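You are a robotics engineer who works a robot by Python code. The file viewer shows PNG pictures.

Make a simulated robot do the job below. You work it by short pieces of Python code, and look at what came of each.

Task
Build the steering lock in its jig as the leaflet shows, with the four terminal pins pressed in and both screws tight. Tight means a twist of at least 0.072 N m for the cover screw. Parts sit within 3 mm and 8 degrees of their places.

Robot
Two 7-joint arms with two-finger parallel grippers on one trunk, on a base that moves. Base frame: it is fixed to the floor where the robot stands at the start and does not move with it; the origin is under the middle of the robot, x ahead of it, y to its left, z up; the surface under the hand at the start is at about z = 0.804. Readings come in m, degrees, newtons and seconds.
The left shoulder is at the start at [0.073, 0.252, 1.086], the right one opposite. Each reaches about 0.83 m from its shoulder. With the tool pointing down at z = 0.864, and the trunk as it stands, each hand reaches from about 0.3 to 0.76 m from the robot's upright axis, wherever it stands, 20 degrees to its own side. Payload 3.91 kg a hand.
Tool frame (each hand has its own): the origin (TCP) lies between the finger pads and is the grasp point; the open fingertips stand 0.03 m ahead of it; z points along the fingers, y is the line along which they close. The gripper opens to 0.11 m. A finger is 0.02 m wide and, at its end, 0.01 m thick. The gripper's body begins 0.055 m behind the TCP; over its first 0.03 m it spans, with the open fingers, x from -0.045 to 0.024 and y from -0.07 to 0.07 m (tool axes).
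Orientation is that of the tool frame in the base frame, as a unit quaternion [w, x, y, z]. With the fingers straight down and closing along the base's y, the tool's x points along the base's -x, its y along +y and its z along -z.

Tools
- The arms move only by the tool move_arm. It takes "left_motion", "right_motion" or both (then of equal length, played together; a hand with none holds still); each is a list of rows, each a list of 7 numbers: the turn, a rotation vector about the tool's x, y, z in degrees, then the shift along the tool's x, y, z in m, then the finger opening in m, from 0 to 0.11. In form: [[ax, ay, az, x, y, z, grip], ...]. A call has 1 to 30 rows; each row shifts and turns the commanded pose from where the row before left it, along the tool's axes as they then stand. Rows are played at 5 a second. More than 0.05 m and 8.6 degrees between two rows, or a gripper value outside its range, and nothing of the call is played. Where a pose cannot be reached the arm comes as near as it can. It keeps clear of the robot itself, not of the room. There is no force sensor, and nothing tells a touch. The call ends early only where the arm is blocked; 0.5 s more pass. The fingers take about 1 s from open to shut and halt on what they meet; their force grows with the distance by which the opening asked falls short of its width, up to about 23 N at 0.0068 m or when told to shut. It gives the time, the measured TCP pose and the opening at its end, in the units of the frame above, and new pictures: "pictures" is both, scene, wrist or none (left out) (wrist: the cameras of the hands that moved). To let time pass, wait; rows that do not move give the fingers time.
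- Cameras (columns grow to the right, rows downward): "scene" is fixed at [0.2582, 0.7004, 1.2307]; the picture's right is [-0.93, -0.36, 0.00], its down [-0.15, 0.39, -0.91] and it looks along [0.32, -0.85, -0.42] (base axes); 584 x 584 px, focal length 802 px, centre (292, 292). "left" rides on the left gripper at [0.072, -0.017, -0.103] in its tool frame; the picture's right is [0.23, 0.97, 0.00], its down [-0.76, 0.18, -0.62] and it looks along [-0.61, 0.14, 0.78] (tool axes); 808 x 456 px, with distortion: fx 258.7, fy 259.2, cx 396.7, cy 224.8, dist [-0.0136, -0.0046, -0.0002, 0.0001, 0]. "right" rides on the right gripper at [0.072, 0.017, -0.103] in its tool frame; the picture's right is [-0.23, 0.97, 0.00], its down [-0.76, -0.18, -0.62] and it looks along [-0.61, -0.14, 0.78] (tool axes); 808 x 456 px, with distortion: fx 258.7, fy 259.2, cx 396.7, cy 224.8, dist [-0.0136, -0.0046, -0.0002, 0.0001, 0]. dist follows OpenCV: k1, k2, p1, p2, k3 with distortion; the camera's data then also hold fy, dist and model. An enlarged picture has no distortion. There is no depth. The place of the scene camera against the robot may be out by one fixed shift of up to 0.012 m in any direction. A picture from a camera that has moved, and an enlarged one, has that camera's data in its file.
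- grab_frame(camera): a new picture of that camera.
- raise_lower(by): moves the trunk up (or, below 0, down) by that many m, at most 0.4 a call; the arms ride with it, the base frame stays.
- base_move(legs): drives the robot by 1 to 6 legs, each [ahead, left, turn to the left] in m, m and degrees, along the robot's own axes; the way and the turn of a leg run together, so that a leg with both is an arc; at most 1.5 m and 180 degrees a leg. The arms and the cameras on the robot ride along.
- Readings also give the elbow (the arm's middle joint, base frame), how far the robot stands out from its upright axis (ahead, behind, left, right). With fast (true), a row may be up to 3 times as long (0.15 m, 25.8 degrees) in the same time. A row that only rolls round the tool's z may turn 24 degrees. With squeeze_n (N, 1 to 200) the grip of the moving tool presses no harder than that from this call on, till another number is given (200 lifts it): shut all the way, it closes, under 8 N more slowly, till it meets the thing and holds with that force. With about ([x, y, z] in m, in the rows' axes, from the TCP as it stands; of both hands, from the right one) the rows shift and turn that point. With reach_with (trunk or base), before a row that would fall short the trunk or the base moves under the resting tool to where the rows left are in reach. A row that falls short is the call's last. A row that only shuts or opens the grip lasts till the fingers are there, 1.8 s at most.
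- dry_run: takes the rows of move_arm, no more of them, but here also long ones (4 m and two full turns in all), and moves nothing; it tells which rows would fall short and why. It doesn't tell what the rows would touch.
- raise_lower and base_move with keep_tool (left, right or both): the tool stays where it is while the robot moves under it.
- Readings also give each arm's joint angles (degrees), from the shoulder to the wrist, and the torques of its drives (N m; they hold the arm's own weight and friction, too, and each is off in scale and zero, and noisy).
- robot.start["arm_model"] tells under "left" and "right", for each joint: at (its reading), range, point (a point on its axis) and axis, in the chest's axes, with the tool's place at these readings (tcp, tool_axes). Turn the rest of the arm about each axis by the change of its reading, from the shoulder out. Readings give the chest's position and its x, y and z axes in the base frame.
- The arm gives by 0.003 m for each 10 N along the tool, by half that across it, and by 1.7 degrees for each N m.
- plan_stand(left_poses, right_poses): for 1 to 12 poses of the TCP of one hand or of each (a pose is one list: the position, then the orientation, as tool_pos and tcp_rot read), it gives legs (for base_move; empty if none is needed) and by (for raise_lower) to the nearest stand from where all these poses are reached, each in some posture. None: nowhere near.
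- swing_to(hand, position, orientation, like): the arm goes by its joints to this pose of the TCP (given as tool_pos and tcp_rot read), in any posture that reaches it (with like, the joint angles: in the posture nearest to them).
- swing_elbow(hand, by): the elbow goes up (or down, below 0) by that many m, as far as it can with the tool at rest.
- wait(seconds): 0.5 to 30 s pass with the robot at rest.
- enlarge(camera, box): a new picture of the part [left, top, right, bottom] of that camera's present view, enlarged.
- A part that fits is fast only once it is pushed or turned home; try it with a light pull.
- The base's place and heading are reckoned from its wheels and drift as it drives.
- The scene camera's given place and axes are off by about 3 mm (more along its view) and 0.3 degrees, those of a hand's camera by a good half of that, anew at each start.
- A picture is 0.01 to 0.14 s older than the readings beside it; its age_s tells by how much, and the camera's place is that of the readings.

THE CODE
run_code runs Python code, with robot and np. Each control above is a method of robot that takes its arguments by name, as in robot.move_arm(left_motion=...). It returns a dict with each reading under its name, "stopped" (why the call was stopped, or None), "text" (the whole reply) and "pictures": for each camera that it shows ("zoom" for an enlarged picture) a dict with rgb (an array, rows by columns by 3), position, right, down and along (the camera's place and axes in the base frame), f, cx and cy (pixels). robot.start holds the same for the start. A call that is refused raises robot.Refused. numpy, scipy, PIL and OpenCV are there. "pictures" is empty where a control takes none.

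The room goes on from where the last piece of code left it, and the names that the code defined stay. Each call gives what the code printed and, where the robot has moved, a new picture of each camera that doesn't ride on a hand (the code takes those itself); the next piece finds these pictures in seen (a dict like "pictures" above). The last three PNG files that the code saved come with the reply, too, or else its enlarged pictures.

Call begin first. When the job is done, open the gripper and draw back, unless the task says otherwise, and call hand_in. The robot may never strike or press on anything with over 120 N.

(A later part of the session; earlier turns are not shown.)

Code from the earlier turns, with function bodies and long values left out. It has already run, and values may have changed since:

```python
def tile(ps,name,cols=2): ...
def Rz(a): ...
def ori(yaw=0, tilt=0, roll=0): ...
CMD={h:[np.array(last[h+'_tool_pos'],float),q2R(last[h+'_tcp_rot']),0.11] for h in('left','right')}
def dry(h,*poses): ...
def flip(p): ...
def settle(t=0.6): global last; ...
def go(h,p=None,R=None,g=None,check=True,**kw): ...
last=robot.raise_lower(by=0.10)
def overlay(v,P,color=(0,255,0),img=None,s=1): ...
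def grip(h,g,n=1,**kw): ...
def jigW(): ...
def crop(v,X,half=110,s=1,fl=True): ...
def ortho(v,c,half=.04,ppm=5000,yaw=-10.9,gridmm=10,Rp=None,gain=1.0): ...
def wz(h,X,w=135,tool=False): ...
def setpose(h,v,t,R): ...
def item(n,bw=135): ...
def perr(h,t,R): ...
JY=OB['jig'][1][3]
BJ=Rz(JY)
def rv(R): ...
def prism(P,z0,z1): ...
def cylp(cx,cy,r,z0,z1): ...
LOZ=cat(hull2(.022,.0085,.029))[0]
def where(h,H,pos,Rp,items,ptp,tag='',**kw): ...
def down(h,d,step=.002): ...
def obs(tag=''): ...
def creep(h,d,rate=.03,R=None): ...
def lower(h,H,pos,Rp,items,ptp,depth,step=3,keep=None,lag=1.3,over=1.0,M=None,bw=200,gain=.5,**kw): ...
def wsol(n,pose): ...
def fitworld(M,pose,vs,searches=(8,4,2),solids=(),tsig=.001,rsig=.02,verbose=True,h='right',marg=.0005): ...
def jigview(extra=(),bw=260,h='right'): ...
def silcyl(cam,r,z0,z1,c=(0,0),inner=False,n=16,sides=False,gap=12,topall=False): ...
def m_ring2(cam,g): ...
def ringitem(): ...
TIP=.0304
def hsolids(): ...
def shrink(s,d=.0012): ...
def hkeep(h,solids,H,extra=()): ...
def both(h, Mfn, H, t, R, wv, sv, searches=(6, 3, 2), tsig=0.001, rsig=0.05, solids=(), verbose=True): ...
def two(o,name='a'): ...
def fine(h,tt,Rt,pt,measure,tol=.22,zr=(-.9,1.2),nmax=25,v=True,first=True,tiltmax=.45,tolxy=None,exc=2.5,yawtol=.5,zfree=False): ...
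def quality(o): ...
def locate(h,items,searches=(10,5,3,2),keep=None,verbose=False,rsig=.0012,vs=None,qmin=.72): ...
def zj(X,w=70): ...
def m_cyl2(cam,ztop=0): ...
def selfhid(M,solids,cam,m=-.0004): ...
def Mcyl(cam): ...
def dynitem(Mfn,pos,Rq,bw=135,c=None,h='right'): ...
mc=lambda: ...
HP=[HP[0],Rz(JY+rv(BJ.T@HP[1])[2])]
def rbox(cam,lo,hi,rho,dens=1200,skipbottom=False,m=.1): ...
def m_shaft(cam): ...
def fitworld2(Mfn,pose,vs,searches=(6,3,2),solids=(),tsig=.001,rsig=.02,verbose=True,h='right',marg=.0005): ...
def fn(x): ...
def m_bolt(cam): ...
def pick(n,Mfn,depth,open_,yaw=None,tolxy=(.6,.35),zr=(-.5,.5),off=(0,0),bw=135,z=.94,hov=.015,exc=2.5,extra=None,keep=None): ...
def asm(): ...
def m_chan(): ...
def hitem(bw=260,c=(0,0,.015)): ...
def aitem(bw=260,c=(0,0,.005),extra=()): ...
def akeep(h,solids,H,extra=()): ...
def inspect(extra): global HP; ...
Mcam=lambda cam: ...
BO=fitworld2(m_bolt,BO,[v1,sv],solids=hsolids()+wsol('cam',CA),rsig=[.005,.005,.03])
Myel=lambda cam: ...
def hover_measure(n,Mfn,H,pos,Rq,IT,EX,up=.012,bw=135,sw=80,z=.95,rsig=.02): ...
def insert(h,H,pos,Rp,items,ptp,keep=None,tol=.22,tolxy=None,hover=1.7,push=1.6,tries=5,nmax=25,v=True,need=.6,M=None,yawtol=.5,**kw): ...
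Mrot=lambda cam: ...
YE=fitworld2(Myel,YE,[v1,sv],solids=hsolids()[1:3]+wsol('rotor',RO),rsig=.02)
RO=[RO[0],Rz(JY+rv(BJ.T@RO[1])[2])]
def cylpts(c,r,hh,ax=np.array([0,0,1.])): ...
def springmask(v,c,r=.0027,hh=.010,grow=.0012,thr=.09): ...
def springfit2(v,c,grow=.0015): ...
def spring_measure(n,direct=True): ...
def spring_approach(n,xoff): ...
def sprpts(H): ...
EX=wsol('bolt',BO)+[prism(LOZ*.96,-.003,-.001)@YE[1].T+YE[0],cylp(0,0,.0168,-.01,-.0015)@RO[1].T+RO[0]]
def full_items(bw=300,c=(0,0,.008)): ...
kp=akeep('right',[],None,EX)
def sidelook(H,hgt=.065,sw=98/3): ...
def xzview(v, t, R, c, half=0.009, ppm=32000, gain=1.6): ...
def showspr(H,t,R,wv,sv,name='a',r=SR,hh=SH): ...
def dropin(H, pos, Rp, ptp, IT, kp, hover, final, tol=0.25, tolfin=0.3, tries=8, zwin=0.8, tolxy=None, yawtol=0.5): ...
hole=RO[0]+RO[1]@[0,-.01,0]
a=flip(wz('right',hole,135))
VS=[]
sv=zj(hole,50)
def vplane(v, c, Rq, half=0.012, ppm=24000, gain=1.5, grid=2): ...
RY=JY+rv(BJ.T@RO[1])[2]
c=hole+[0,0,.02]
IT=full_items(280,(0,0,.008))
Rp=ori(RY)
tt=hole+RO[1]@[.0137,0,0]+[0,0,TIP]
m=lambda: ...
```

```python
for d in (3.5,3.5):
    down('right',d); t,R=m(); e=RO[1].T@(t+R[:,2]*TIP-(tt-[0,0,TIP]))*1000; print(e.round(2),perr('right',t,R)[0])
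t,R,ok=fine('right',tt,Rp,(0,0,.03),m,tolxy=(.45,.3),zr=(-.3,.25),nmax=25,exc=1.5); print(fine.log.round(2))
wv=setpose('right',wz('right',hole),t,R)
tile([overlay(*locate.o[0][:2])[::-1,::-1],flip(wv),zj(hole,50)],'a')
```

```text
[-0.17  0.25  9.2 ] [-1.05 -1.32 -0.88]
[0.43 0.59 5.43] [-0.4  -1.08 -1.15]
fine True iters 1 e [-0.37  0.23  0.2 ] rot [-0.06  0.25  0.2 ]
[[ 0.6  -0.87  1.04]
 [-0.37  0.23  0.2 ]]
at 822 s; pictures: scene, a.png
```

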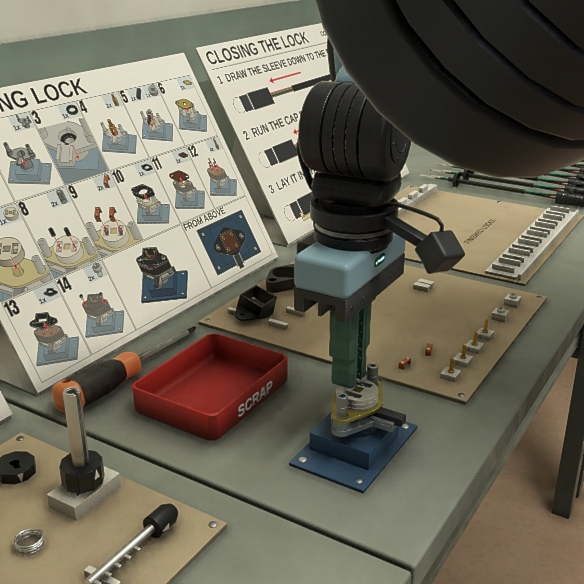

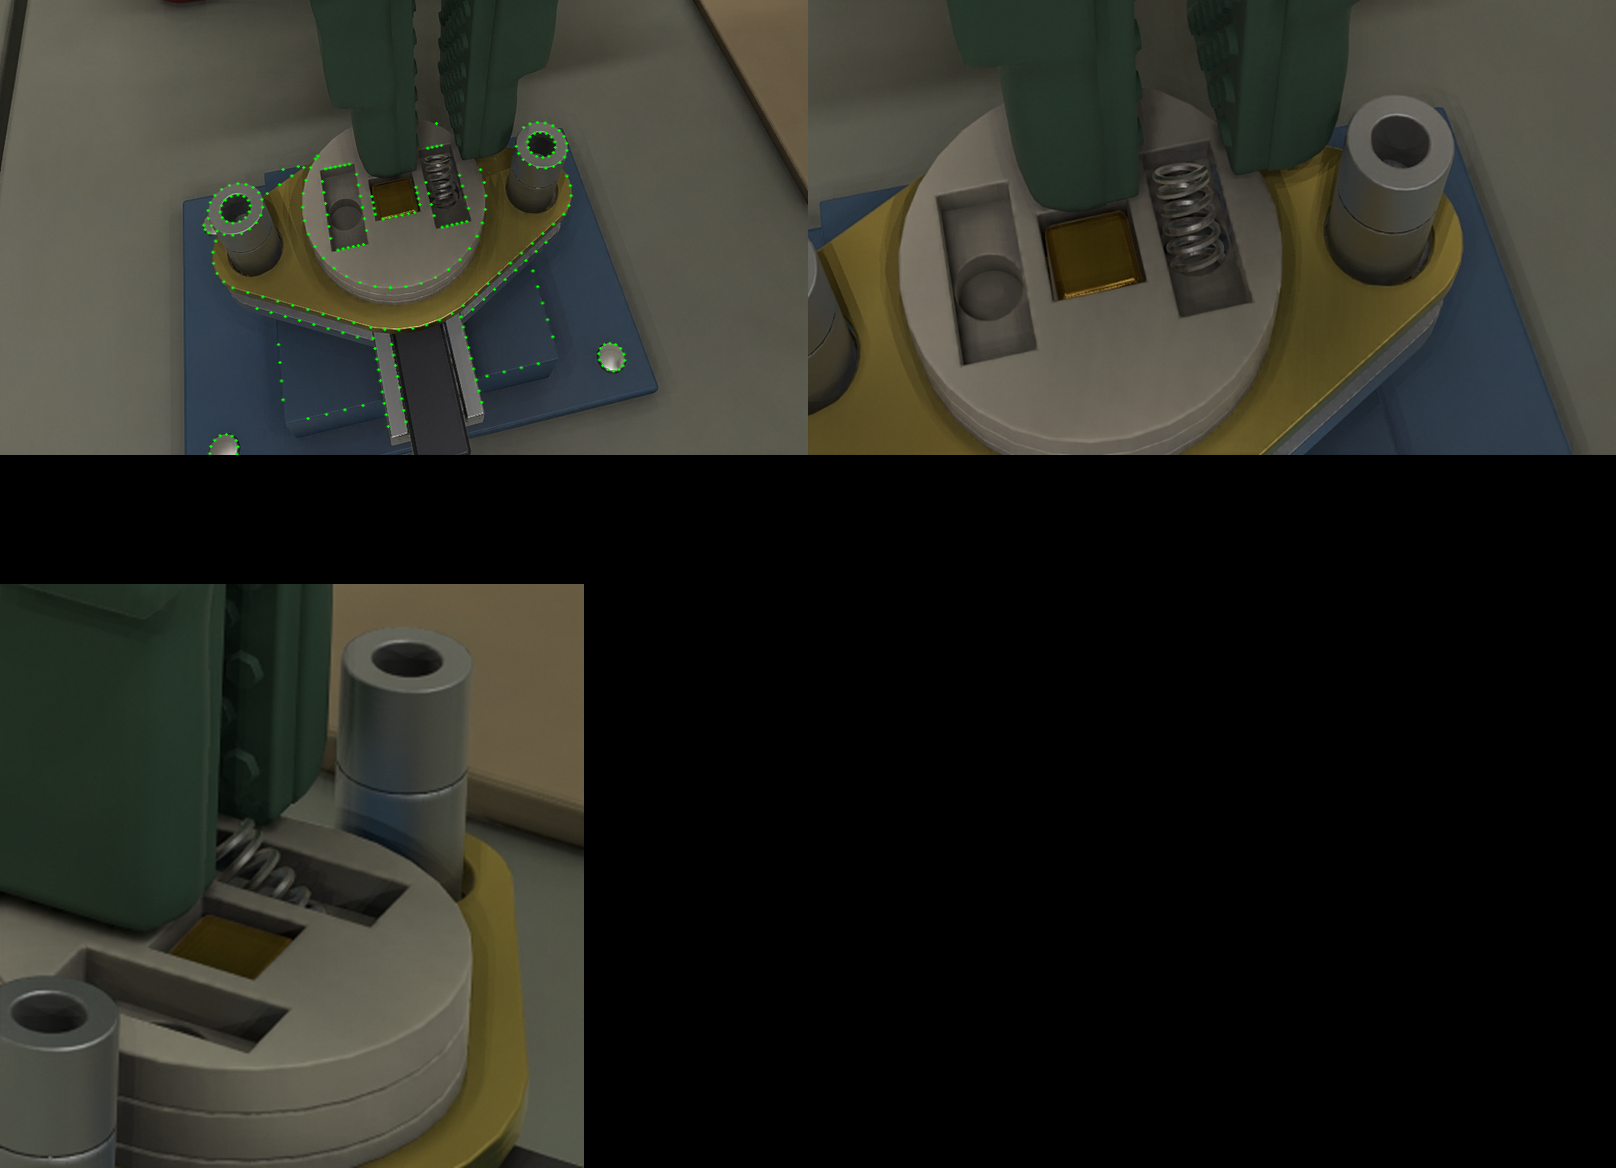

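```python
tp,Rp_=t,R
grip('right',.0038,squeeze_n=4); settle(1); print(last['right_grip_width'])
wv=setpose('right',wz('right',hole),t,R); sv=zj(hole,50)
tile([crop(wv,hole+RO[1]@[.003,0,0],130,2.2),sv],'a')
```

```text
grip 0.0038
0.0038
at 824 s; pictures: scene, a.png
```

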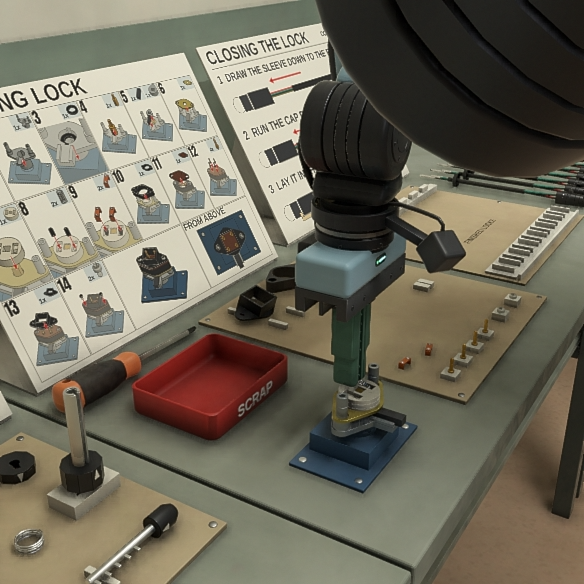

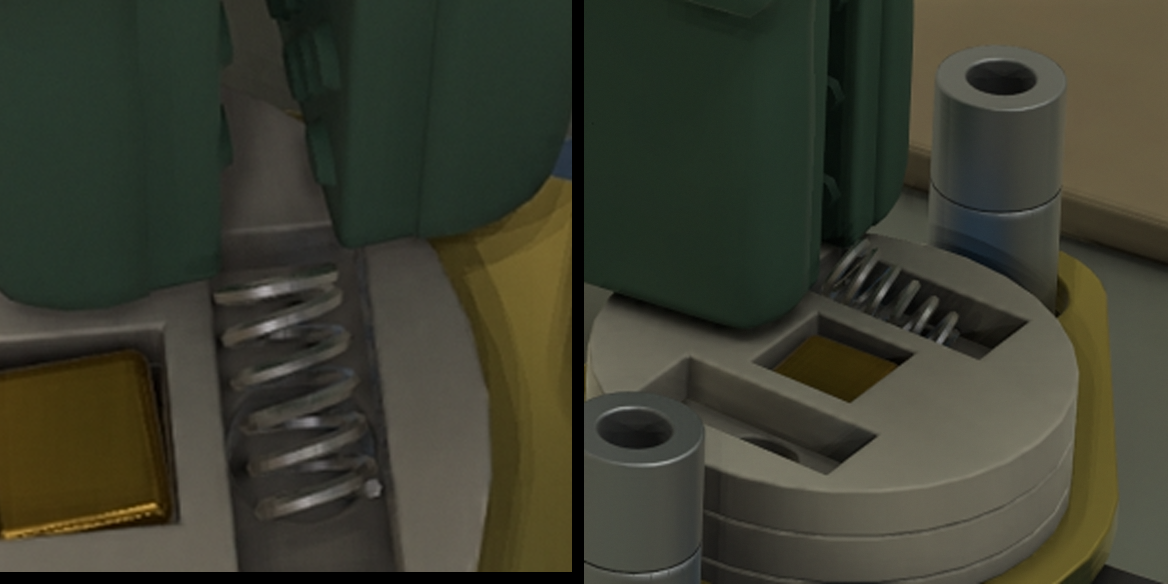

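```python
go('right',CMD['right'][0]+[0,0,.03],step=.01,v=False)
def look_slots(hole):
    grip('right',.08,squeeze_n=20); VS=[]
    for p,o in (([.066,-.025,.07],(JY,0)),([0,-.01,.072],(JY+90,0))):
        go('right',HP[0]+HP[1]@p,ori(*o),v=False); settle(.5)
        t,R=locate('right',full_items(330,(0,0,0)),keep=kp,verbose=True); VS.append(setpose('right',wz('right',hole),t,R))
    sv=zj(hole,50)
    tile([ortho(VS[0],hole,.012,24000,RY,2,gain=1.3),vplane(sv,hole,RO[1]),vplane(VS[1],hole,RO[1])],'a',3); return VS,sv
VS,sv=look_slots(hole)
```

```text
grip 0.0799
  locate q 0.61 n 344 shift [0.1 0.4 0.4] sd [0.04 0.04 0.16]
  locate q 0.66 n 357 shift [ 0.5  0.3 -0. ] sd [0.05 0.07 0.15]
at 831 s; pictures: scene, a.png
```

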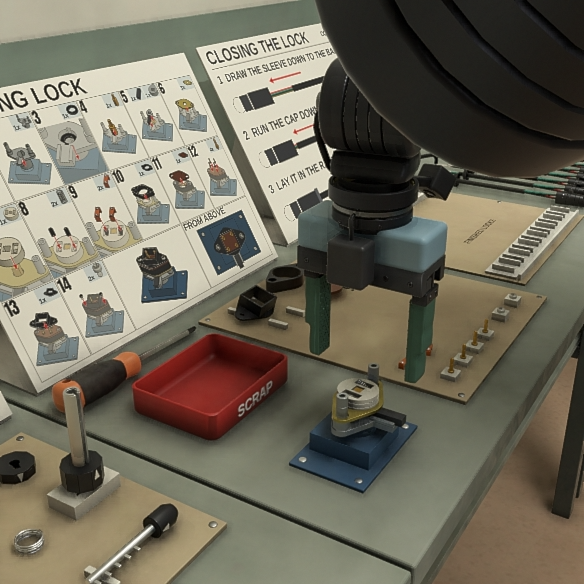

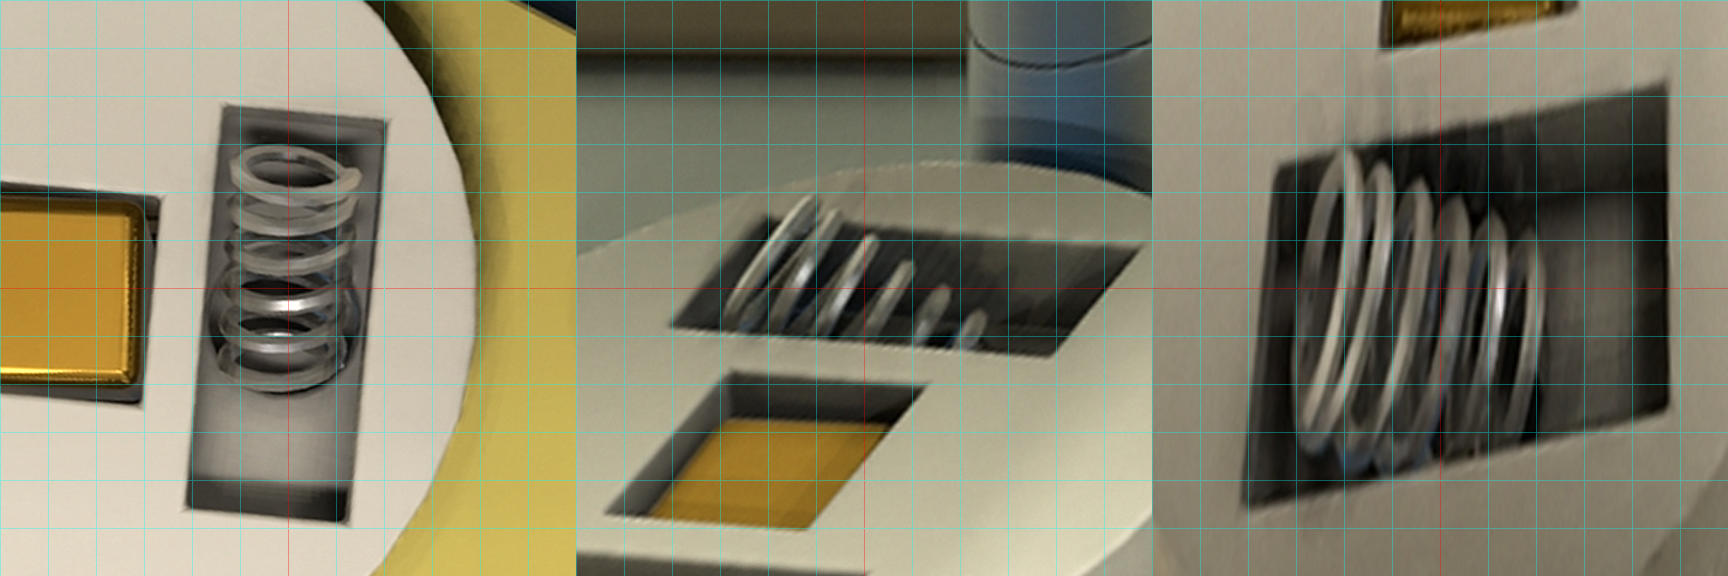

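```python
def refit_all(yaw=JY,rot0=None,hgt=.08,extra=()):
    global YE,RO,EX,kp,RY
    if last['right_grip_width']<.07: grip('right',.08,squeeze_n=20)
    go('right',HP[0]+[0,0,hgt],ori(yaw),v=False); settle(.5)
    if rot0 is not None: RO=[RO[0],Rz(JY+rot0)]
    v1,sv=inspect(wsol('bolt',BO)+wsol('yel',YE)+wsol('rotor',RO)+list(extra))
    YE=fitworld2(Myel,YE,[v1,sv],solids=hsolids()[1:3]+wsol('rotor',RO),rsig=.02)
    v2=setpose('right',wz('right',RO[0]),*jigview.pose)
    RO=fitworld2(Mrot,RO,[v2,sv],(10,6,3,2),solids=hsolids()[1:3]+list(extra),rsig=[.005,.005,.05]); o=fitworld.o
    RY=JY+rv(BJ.T@RO[1])[2]; RO=[RO[0],Rz(RY)]
    EX=wsol('bolt',BO)+[prism(LOZ*.96,-.003,-.001)@YE[1].T+YE[0],cylp(0,0,.0168,-.01,-.0015)@RO[1].T+RO[0]]+list(extra)
    kp=akeep('right',[],None,EX); print('rotor yaw rel jig',RY-JY)
    return o
o=refit_all(rot0=-4.3)
def turn_rotor(target):
    d=target-(RY-JY); Rp=ori(JY+90-d/2); tt=RO[0]+[0,0,TIP-.005]
    go('right',tt+[0,0,.045],Rp,v=False); grip('right',.044,squeeze_n=12); settle(.5)
    IT=full_items(300,(0,-.004,.008))
    t,R,ok=fine('right',tt+[0,0,.012],Rp,(0,0,.03),lambda:locate('right',IT,keep=kp),tol=.8,zr=(-2,2))
    t,R,ok=fine('right',tt,Rp,(0,0,.03),lambda:locate('right',IT,keep=kp),tolxy=(.4,.3),zr=(-.8,.8))
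    grip('right',.03,squeeze_n=3); settle(1.5); print(last['right_grip_width'])
    go('right',R=Rz(d)@CMD['right'][1],astep=4,v=False,check=False); settle(.5)
    grip('right',.044,squeeze_n=10); settle(.5)
    go('right',CMD['right'][0]+[0,0,.035],step=.012,v=False)
turn_rotor(6.0)
o2=refit_all(rot0=6); two(o+o2)
```

```text
fit n 169 med 0.2 inl 0.92
pose rel jig [-0.44  0.12 16.84] rot [ 0.22 -0.04  0.06] sd [0.02 0.02 0.02 0.03 0.04 0.02]
q 0.93 pose rel housing [-0.48 -0.03 11.17] rot [-0.03 -0.43 -0.13] sd [0.01 0.02 0.03 0.04 0.08 0.04]
q 0.95 pose rel housing [ 0.02 -0.02 21.06] rot [ 0.   -0.09 -5.54] sd [0.01 0.01 0.01 0.05 0.05 0.05]
rotor yaw rel jig -5.479250146890871
grip 0.0463
fine True iters 0 e [-0.22 -0.41  0.05] rot [-0.11 -0.05  0.2 ]
fine True iters 0 e [0.1  0.37 0.35] rot [-0.1  -0.02  0.21]
grip 0.0358
0.0359
grip 0.0439
grip 0.0801
fit n 169 med 0.2 inl 0.97
pose rel jig [-0.52  0.28 16.92] rot [ 0.22 -0.13  0.11] sd [0.02 0.02 0.02 0.03 0.05 0.02]
q 0.93 pose rel housing [-0.51 -0.03 11.17] rot [-0.05 -0.35 -0.11] sd [0.01 0.02 0.03 0.05 0.08 0.03]
q 0.96 pose rel housing [ 0.31 -0.09 21.1 ] rot [ 0.03 -0.08  5.24] sd [0.01 0.01 0.01 0.04 0.05 0.04]
rotor yaw rel jig 5.351710548865596
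at 853 s; pictures: scene, a.png
```

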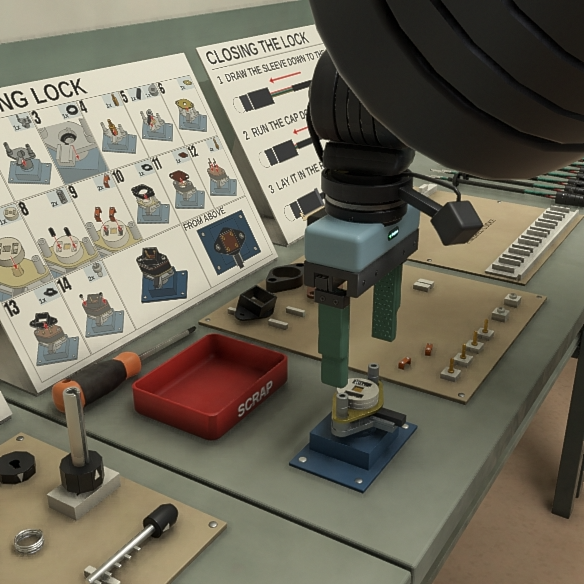

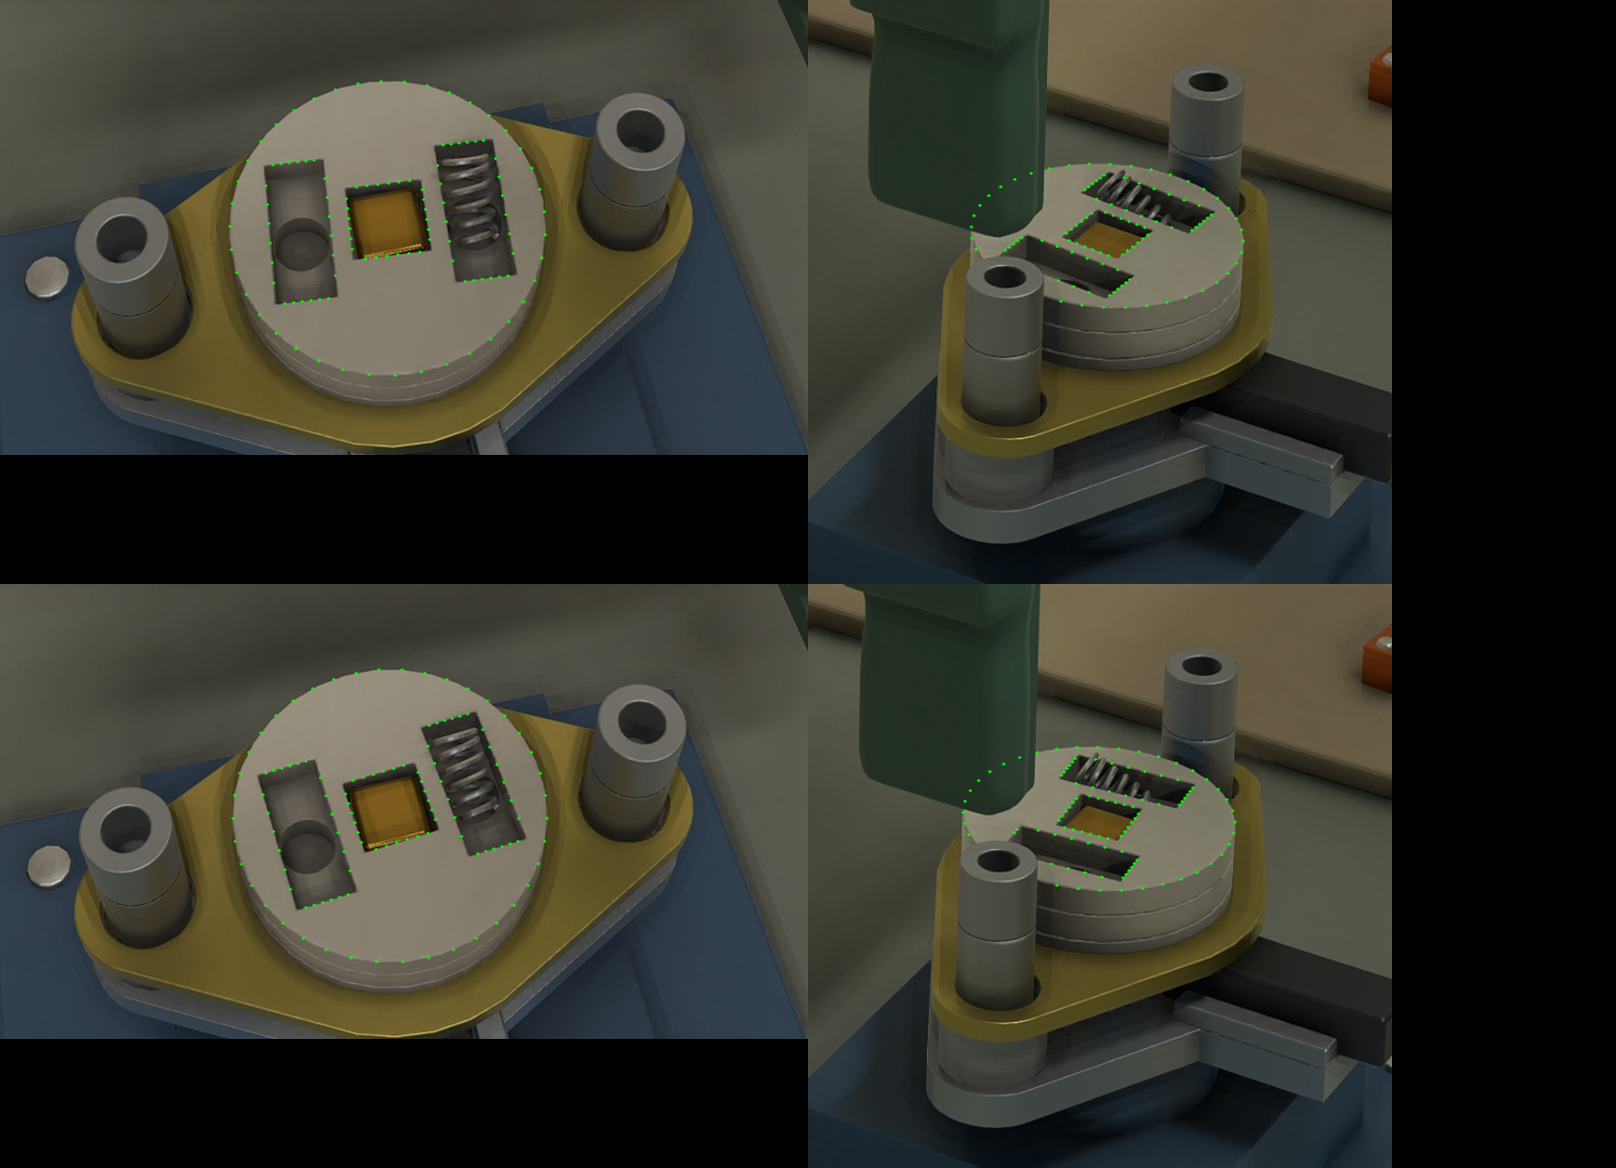

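```python
import inspect as _insp
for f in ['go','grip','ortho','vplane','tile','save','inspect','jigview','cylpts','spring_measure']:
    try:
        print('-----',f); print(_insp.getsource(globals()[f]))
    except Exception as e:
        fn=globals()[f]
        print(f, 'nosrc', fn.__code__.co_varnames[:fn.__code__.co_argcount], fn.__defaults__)
hole=RO[0]+RO[1]@[0,-.01,0]
VS,sv=look_slots(hole)
```

```text
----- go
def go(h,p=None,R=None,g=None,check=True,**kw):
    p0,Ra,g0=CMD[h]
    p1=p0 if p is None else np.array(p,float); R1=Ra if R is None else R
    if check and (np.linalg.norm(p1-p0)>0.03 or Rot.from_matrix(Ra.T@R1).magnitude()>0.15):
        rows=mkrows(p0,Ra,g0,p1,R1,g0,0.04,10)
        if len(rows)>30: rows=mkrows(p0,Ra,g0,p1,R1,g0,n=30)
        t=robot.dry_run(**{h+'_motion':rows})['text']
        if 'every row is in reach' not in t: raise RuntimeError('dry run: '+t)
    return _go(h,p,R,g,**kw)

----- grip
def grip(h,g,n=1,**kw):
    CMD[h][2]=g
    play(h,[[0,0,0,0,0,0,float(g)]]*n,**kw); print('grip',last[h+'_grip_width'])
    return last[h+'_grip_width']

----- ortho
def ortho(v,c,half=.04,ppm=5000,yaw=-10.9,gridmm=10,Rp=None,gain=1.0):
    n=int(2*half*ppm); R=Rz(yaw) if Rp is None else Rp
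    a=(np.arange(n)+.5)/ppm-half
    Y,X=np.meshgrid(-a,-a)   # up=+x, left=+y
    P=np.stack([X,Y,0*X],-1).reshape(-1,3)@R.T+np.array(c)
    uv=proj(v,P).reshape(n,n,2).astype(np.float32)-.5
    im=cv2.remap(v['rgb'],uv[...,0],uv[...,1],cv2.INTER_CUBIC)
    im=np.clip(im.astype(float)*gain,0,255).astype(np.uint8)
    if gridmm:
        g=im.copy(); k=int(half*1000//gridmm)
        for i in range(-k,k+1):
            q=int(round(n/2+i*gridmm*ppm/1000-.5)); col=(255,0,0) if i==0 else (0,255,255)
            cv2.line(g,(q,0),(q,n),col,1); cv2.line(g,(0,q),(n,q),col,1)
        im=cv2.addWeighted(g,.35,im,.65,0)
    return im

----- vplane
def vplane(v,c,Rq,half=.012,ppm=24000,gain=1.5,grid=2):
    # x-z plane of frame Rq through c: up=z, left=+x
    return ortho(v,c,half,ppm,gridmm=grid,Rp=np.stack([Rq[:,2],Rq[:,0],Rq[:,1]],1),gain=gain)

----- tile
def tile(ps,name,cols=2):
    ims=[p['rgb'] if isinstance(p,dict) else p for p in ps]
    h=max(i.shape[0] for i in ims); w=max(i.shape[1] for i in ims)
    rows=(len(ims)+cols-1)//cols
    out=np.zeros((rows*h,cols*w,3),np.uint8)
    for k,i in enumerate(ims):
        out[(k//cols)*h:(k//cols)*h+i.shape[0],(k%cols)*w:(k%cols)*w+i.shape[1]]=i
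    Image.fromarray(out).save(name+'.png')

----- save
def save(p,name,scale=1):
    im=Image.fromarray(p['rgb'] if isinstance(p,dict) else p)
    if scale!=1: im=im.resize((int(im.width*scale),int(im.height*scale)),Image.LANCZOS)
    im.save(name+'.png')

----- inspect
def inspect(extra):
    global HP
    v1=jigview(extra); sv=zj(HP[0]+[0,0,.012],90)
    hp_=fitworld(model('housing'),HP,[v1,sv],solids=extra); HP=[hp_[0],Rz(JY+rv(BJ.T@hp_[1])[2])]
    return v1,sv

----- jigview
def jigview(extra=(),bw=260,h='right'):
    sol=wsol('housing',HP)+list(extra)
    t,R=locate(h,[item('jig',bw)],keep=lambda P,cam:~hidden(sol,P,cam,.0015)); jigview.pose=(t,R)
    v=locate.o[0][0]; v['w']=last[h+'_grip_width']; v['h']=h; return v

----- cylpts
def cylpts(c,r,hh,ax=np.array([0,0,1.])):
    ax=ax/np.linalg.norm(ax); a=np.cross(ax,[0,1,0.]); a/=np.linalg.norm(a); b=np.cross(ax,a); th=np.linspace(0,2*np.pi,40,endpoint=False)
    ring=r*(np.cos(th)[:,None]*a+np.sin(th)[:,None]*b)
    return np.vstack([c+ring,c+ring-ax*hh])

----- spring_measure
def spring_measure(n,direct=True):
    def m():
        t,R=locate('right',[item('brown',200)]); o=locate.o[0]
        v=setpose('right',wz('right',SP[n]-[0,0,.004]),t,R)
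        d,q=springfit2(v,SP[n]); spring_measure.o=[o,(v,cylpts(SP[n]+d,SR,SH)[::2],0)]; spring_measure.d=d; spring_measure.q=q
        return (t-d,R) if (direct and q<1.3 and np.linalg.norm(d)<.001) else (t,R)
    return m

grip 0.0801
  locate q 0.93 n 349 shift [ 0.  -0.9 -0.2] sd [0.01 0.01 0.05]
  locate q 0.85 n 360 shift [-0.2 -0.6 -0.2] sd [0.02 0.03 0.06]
at 858 s; pictures: scene, a.png
```

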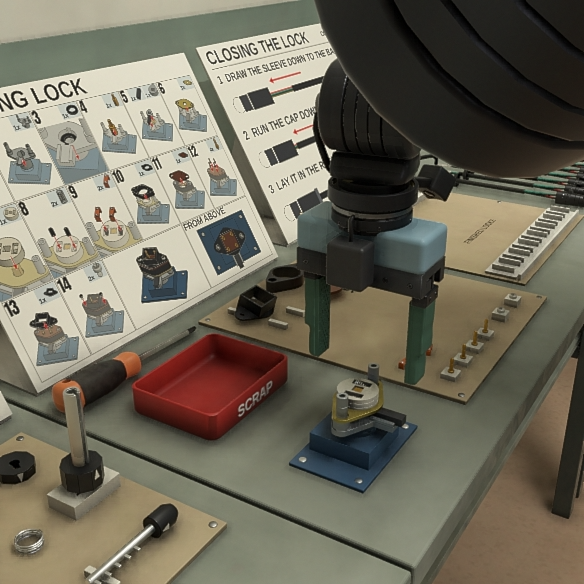

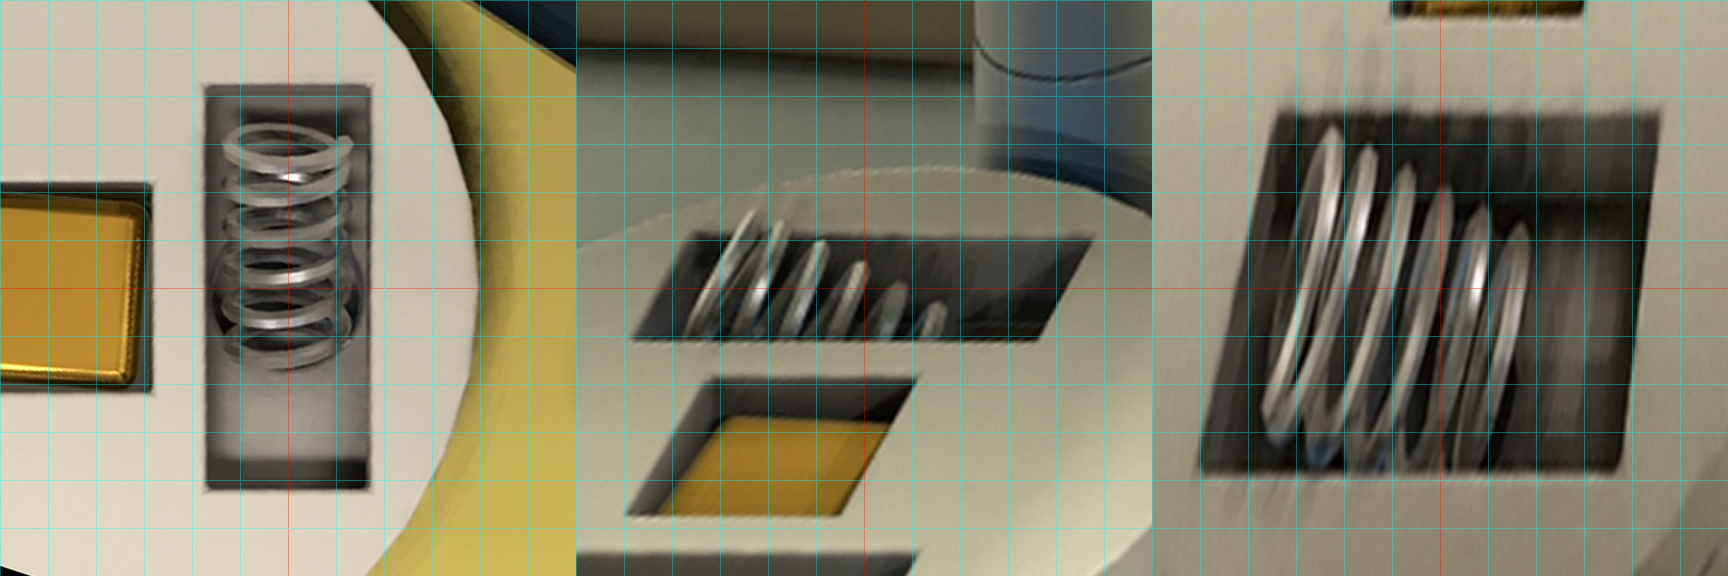

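```python
Rp=ori(RY); tt=hole+RO[1]@[.012,0,0]+[0,0,TIP+.00035]
go('right',tt+[0,0,.03],Rp,v=False); grip('right',.008,squeeze_n=12); settle(.5)
IT=full_items(300,(0,-.004,.008))
meas_=lambda:locate('right',IT,keep=kp)
t,R,ok=fine('right',tt+RO[1]@[.002,0,.012],Rp,(0,0,.03),meas_,tol=.7,zr=(-1,1)); print(locate.q)
t,R,ok=fine('right',tt+RO[1]@[.0015,0,.003],Rp,(0,0,.03),meas_,tolxy=(.7,.4),zr=(-.8,.8)); print(locate.q)
def slotpos(t,R): return RO[1].T@(t+R@[0,0,TIP]-hole)*1000
print(slotpos(t,R))
wv=setpose('right',wz('right',hole+RO[1]@[.004,0,0]),t,R); sv=zj(hole+RO[1]@[.004,0,0.004],50)
tile([flip(wv),sv],'a')
```

```text
grip 0.0097
fine True iters 1 e [-0.27  0.48 -0.43] rot [-0.15 -0.03  0.1 ]
0.9512987012987013
fine True iters 0 e [0.27 0.19 0.3 ] rot [-0.18 -0.05  0.11]
0.9548611111111112
[13.6428  0.3004  3.6479]
at 868 s; pictures: scene, a.png
```

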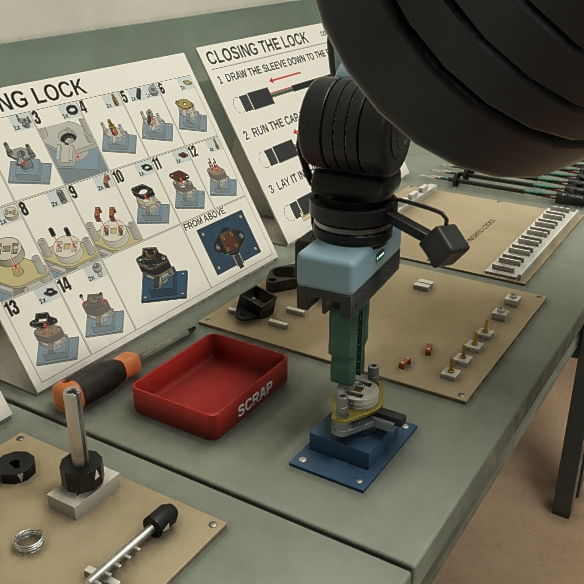

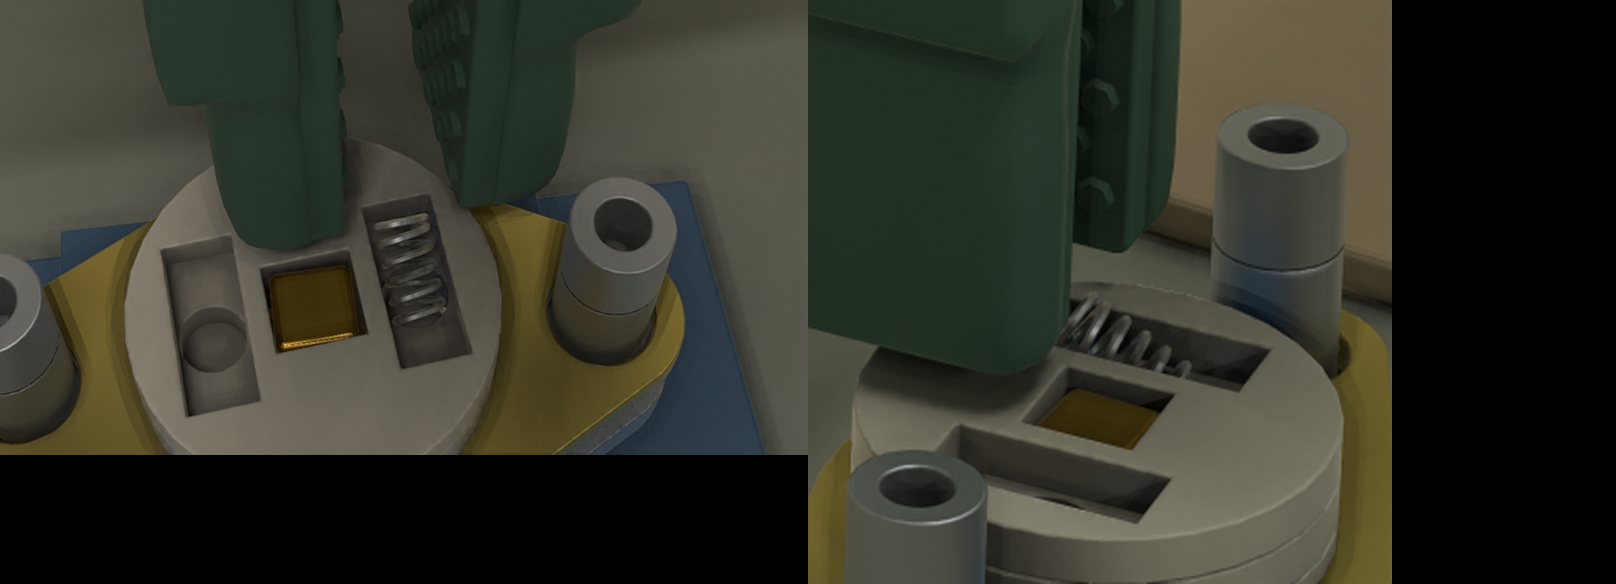

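```python
t,R,ok=fine('right',tt+RO[1]@[-.0003,0,0],Rp,(0,0,.03),meas_,tolxy=(.6,.25),zr=(-.25,.12),nmax=30,tiltmax=.3); print(locate.q); print(fine.log.round(2))
print(slotpos(t,R), rv(R@Rp.T), last['right_grip_width'])
wv=setpose('right',wz('right',hole+RO[1]@[.004,0,0]),t,R); sv=zj(hole+RO[1]@[.004,0,0.004],50)
tile([flip(wv),sv],'a')
```

```text
fine True iters 5 e [-0.32 -0.02 -0.06] rot [-0.14 -0.17  0.15]
0.6654545454545454
[[-0.22 -0.66  0.33]
 [-1.12  0.47  0.39]
 [-1.09 -0.21  0.31]
 [-1.06 -0.04  1.03]
 [-1.11 -0.05 -0.18]
 [-0.32 -0.02 -0.06]]
[11.4328 -0.1748  0.2888] [-0.0597 -0.2173  0.146 ] 0.0098
at 875 s; pictures: scene, a.png
```

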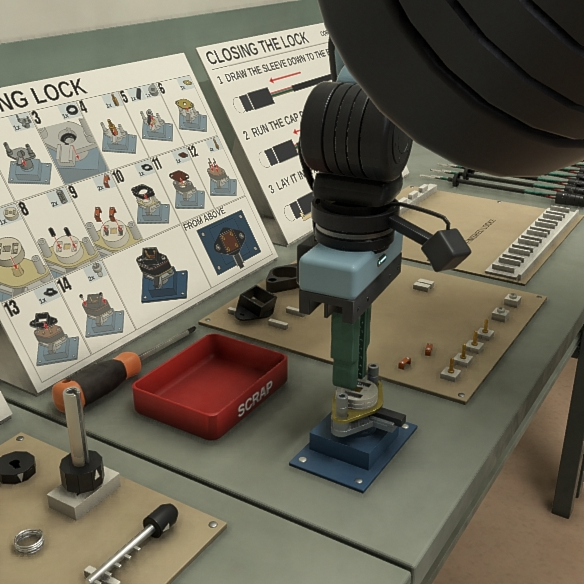

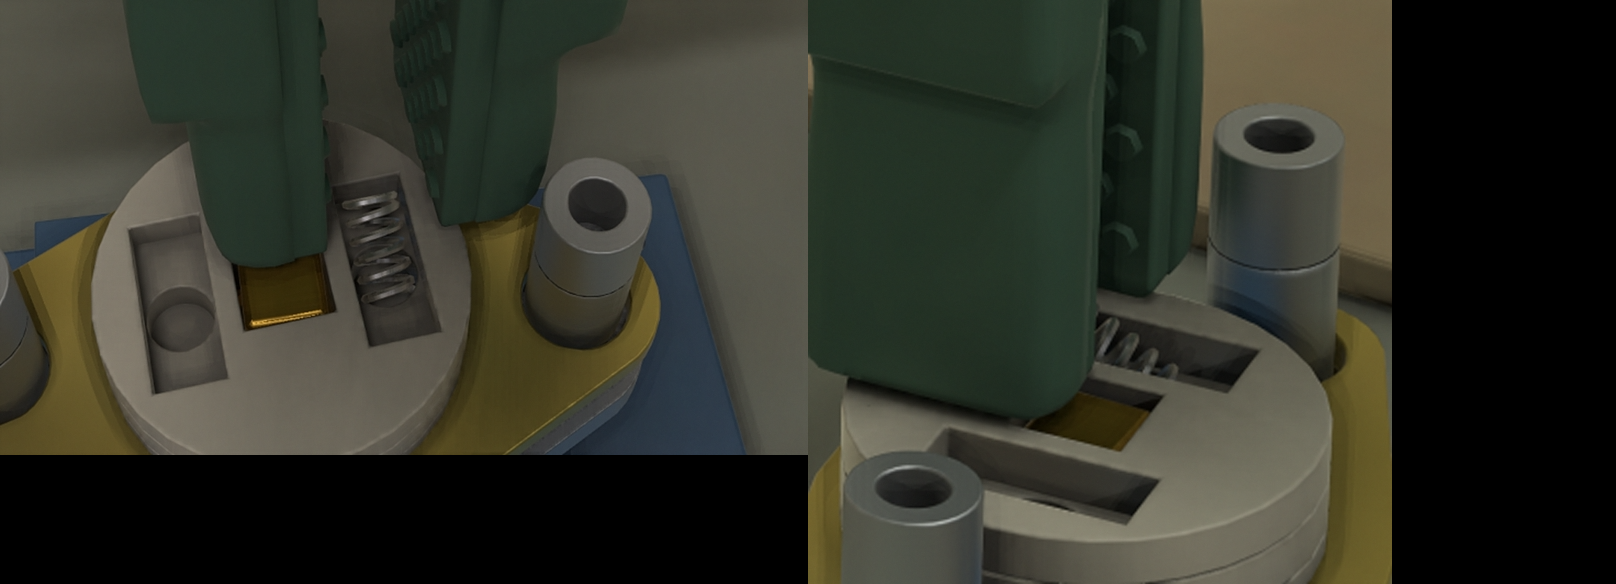

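```python
grip('right',.0037,squeeze_n=4); settle(1.0); print(last['right_grip_width'])
t,R=locate('right',[item('jig',260)],keep=kp,verbose=True); print(slotpos(t,R))
wv=setpose('right',wz('right',hole+RO[1]@[.004,0,0]),t,R); sv=zj(hole+RO[1]@[.004,0,0.004],50)
tile([flip(wv),sv],'a')
```

```text
grip 0.0041
0.0041
  locate q 0.89 n 47 shift [ 0.4 -0.3  0.6] sd [0.03 0.03 0.08]
[12.5259  0.5559 -0.0201]
at 877 s; pictures: scene, a.png
```

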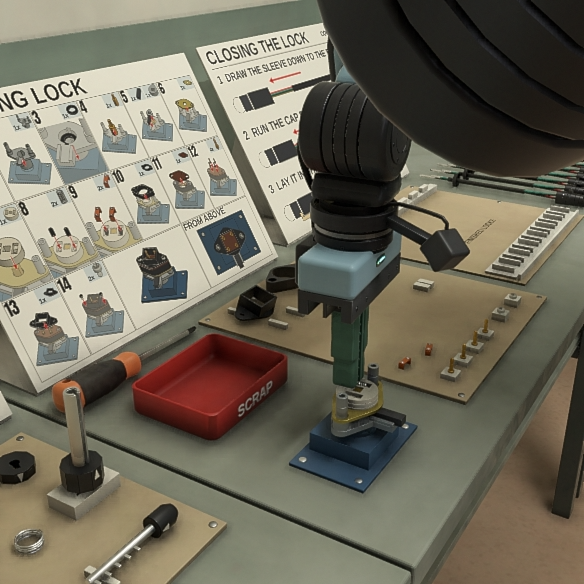

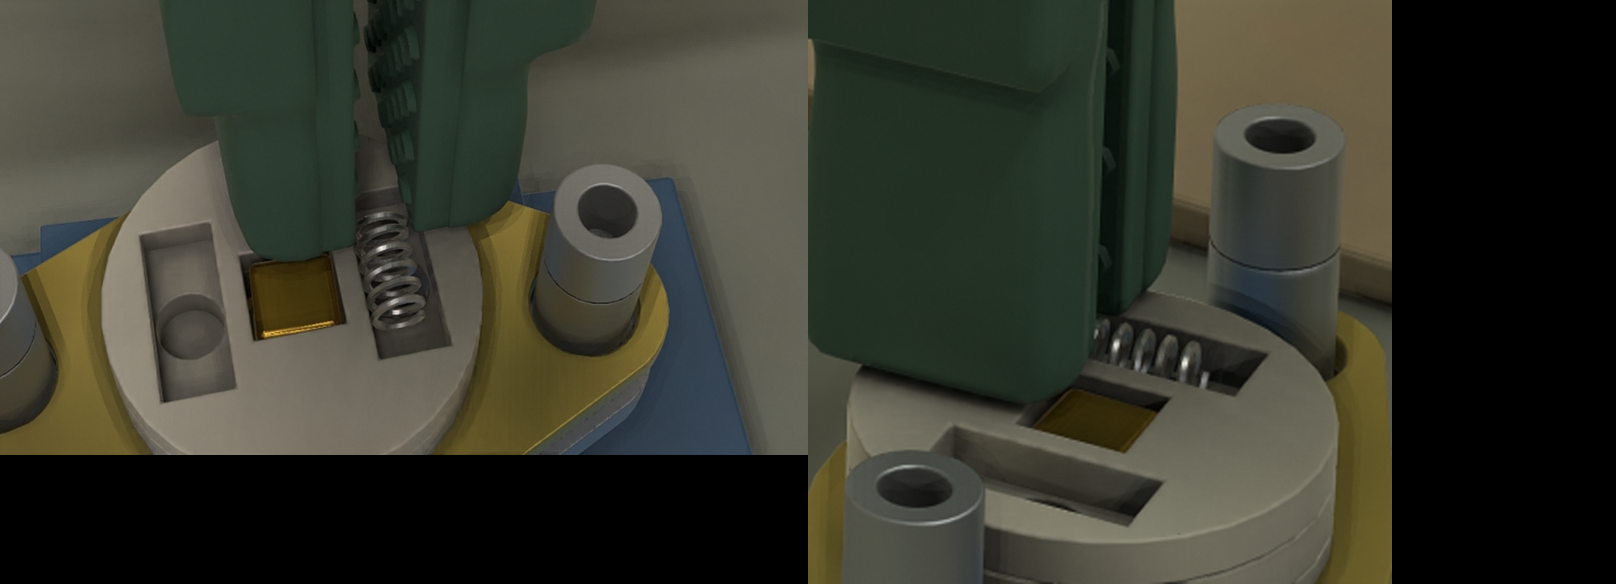

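```python
go('right',CMD['right'][0]+[0,0,.004],step=.002,v=False); settle(.5); print(last['right_grip_width'])
t,R=locate('right',[item('jig',260)],keep=kp,verbose=True); print(slotpos(t,R))
wv=setpose('right',wz('right',hole+RO[1]@[.004,0,0]),t,R); sv=zj(hole+RO[1]@[.004,0,0.004],50)
tile([flip(wv),sv],'a')
```

```text
0.0034
  locate q 0.98 n 47 shift [-0.8 -0.2 -0.1] sd [0.02 0.03 0.08]
[12.9808 -0.3914  2.3337]
at 878 s; pictures: scene, a.png
```

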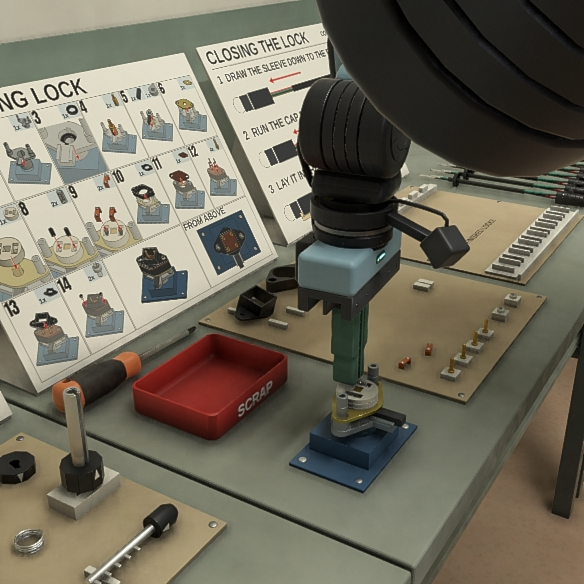

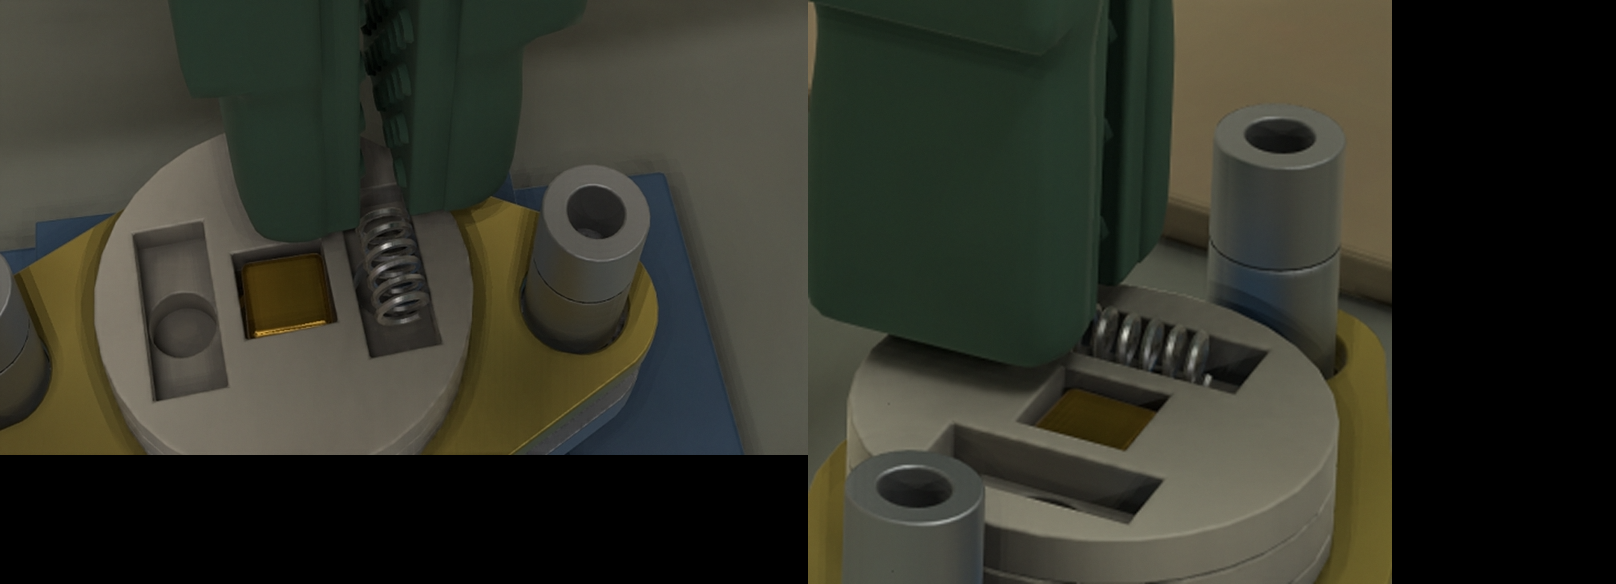

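```python
sv0=sv; settle(1.0); print(last['right_grip_width'])
t,R=locate('right',[item('jig',260)],keep=kp,verbose=True); print(slotpos(t,R))
wv=setpose('right',wz('right',hole+RO[1]@[.004,0,0]),t,R); sv=zj(hole+RO[1]@[.004,0,0.004],50)
tile([vplane(sv0,hole,RO[1]),vplane(sv,hole,RO[1]),ortho(wv,hole,.012,24000,RY,2,gain=1.5)],'a',3)
```

```text
0.0034
  locate q 0.98 n 47 shift [-0.8 -0.2 -0.2] sd [0.03 0.03 0.08]
[12.9651 -0.3696  2.2497]
at 879 s; pictures: scene, a.png
```

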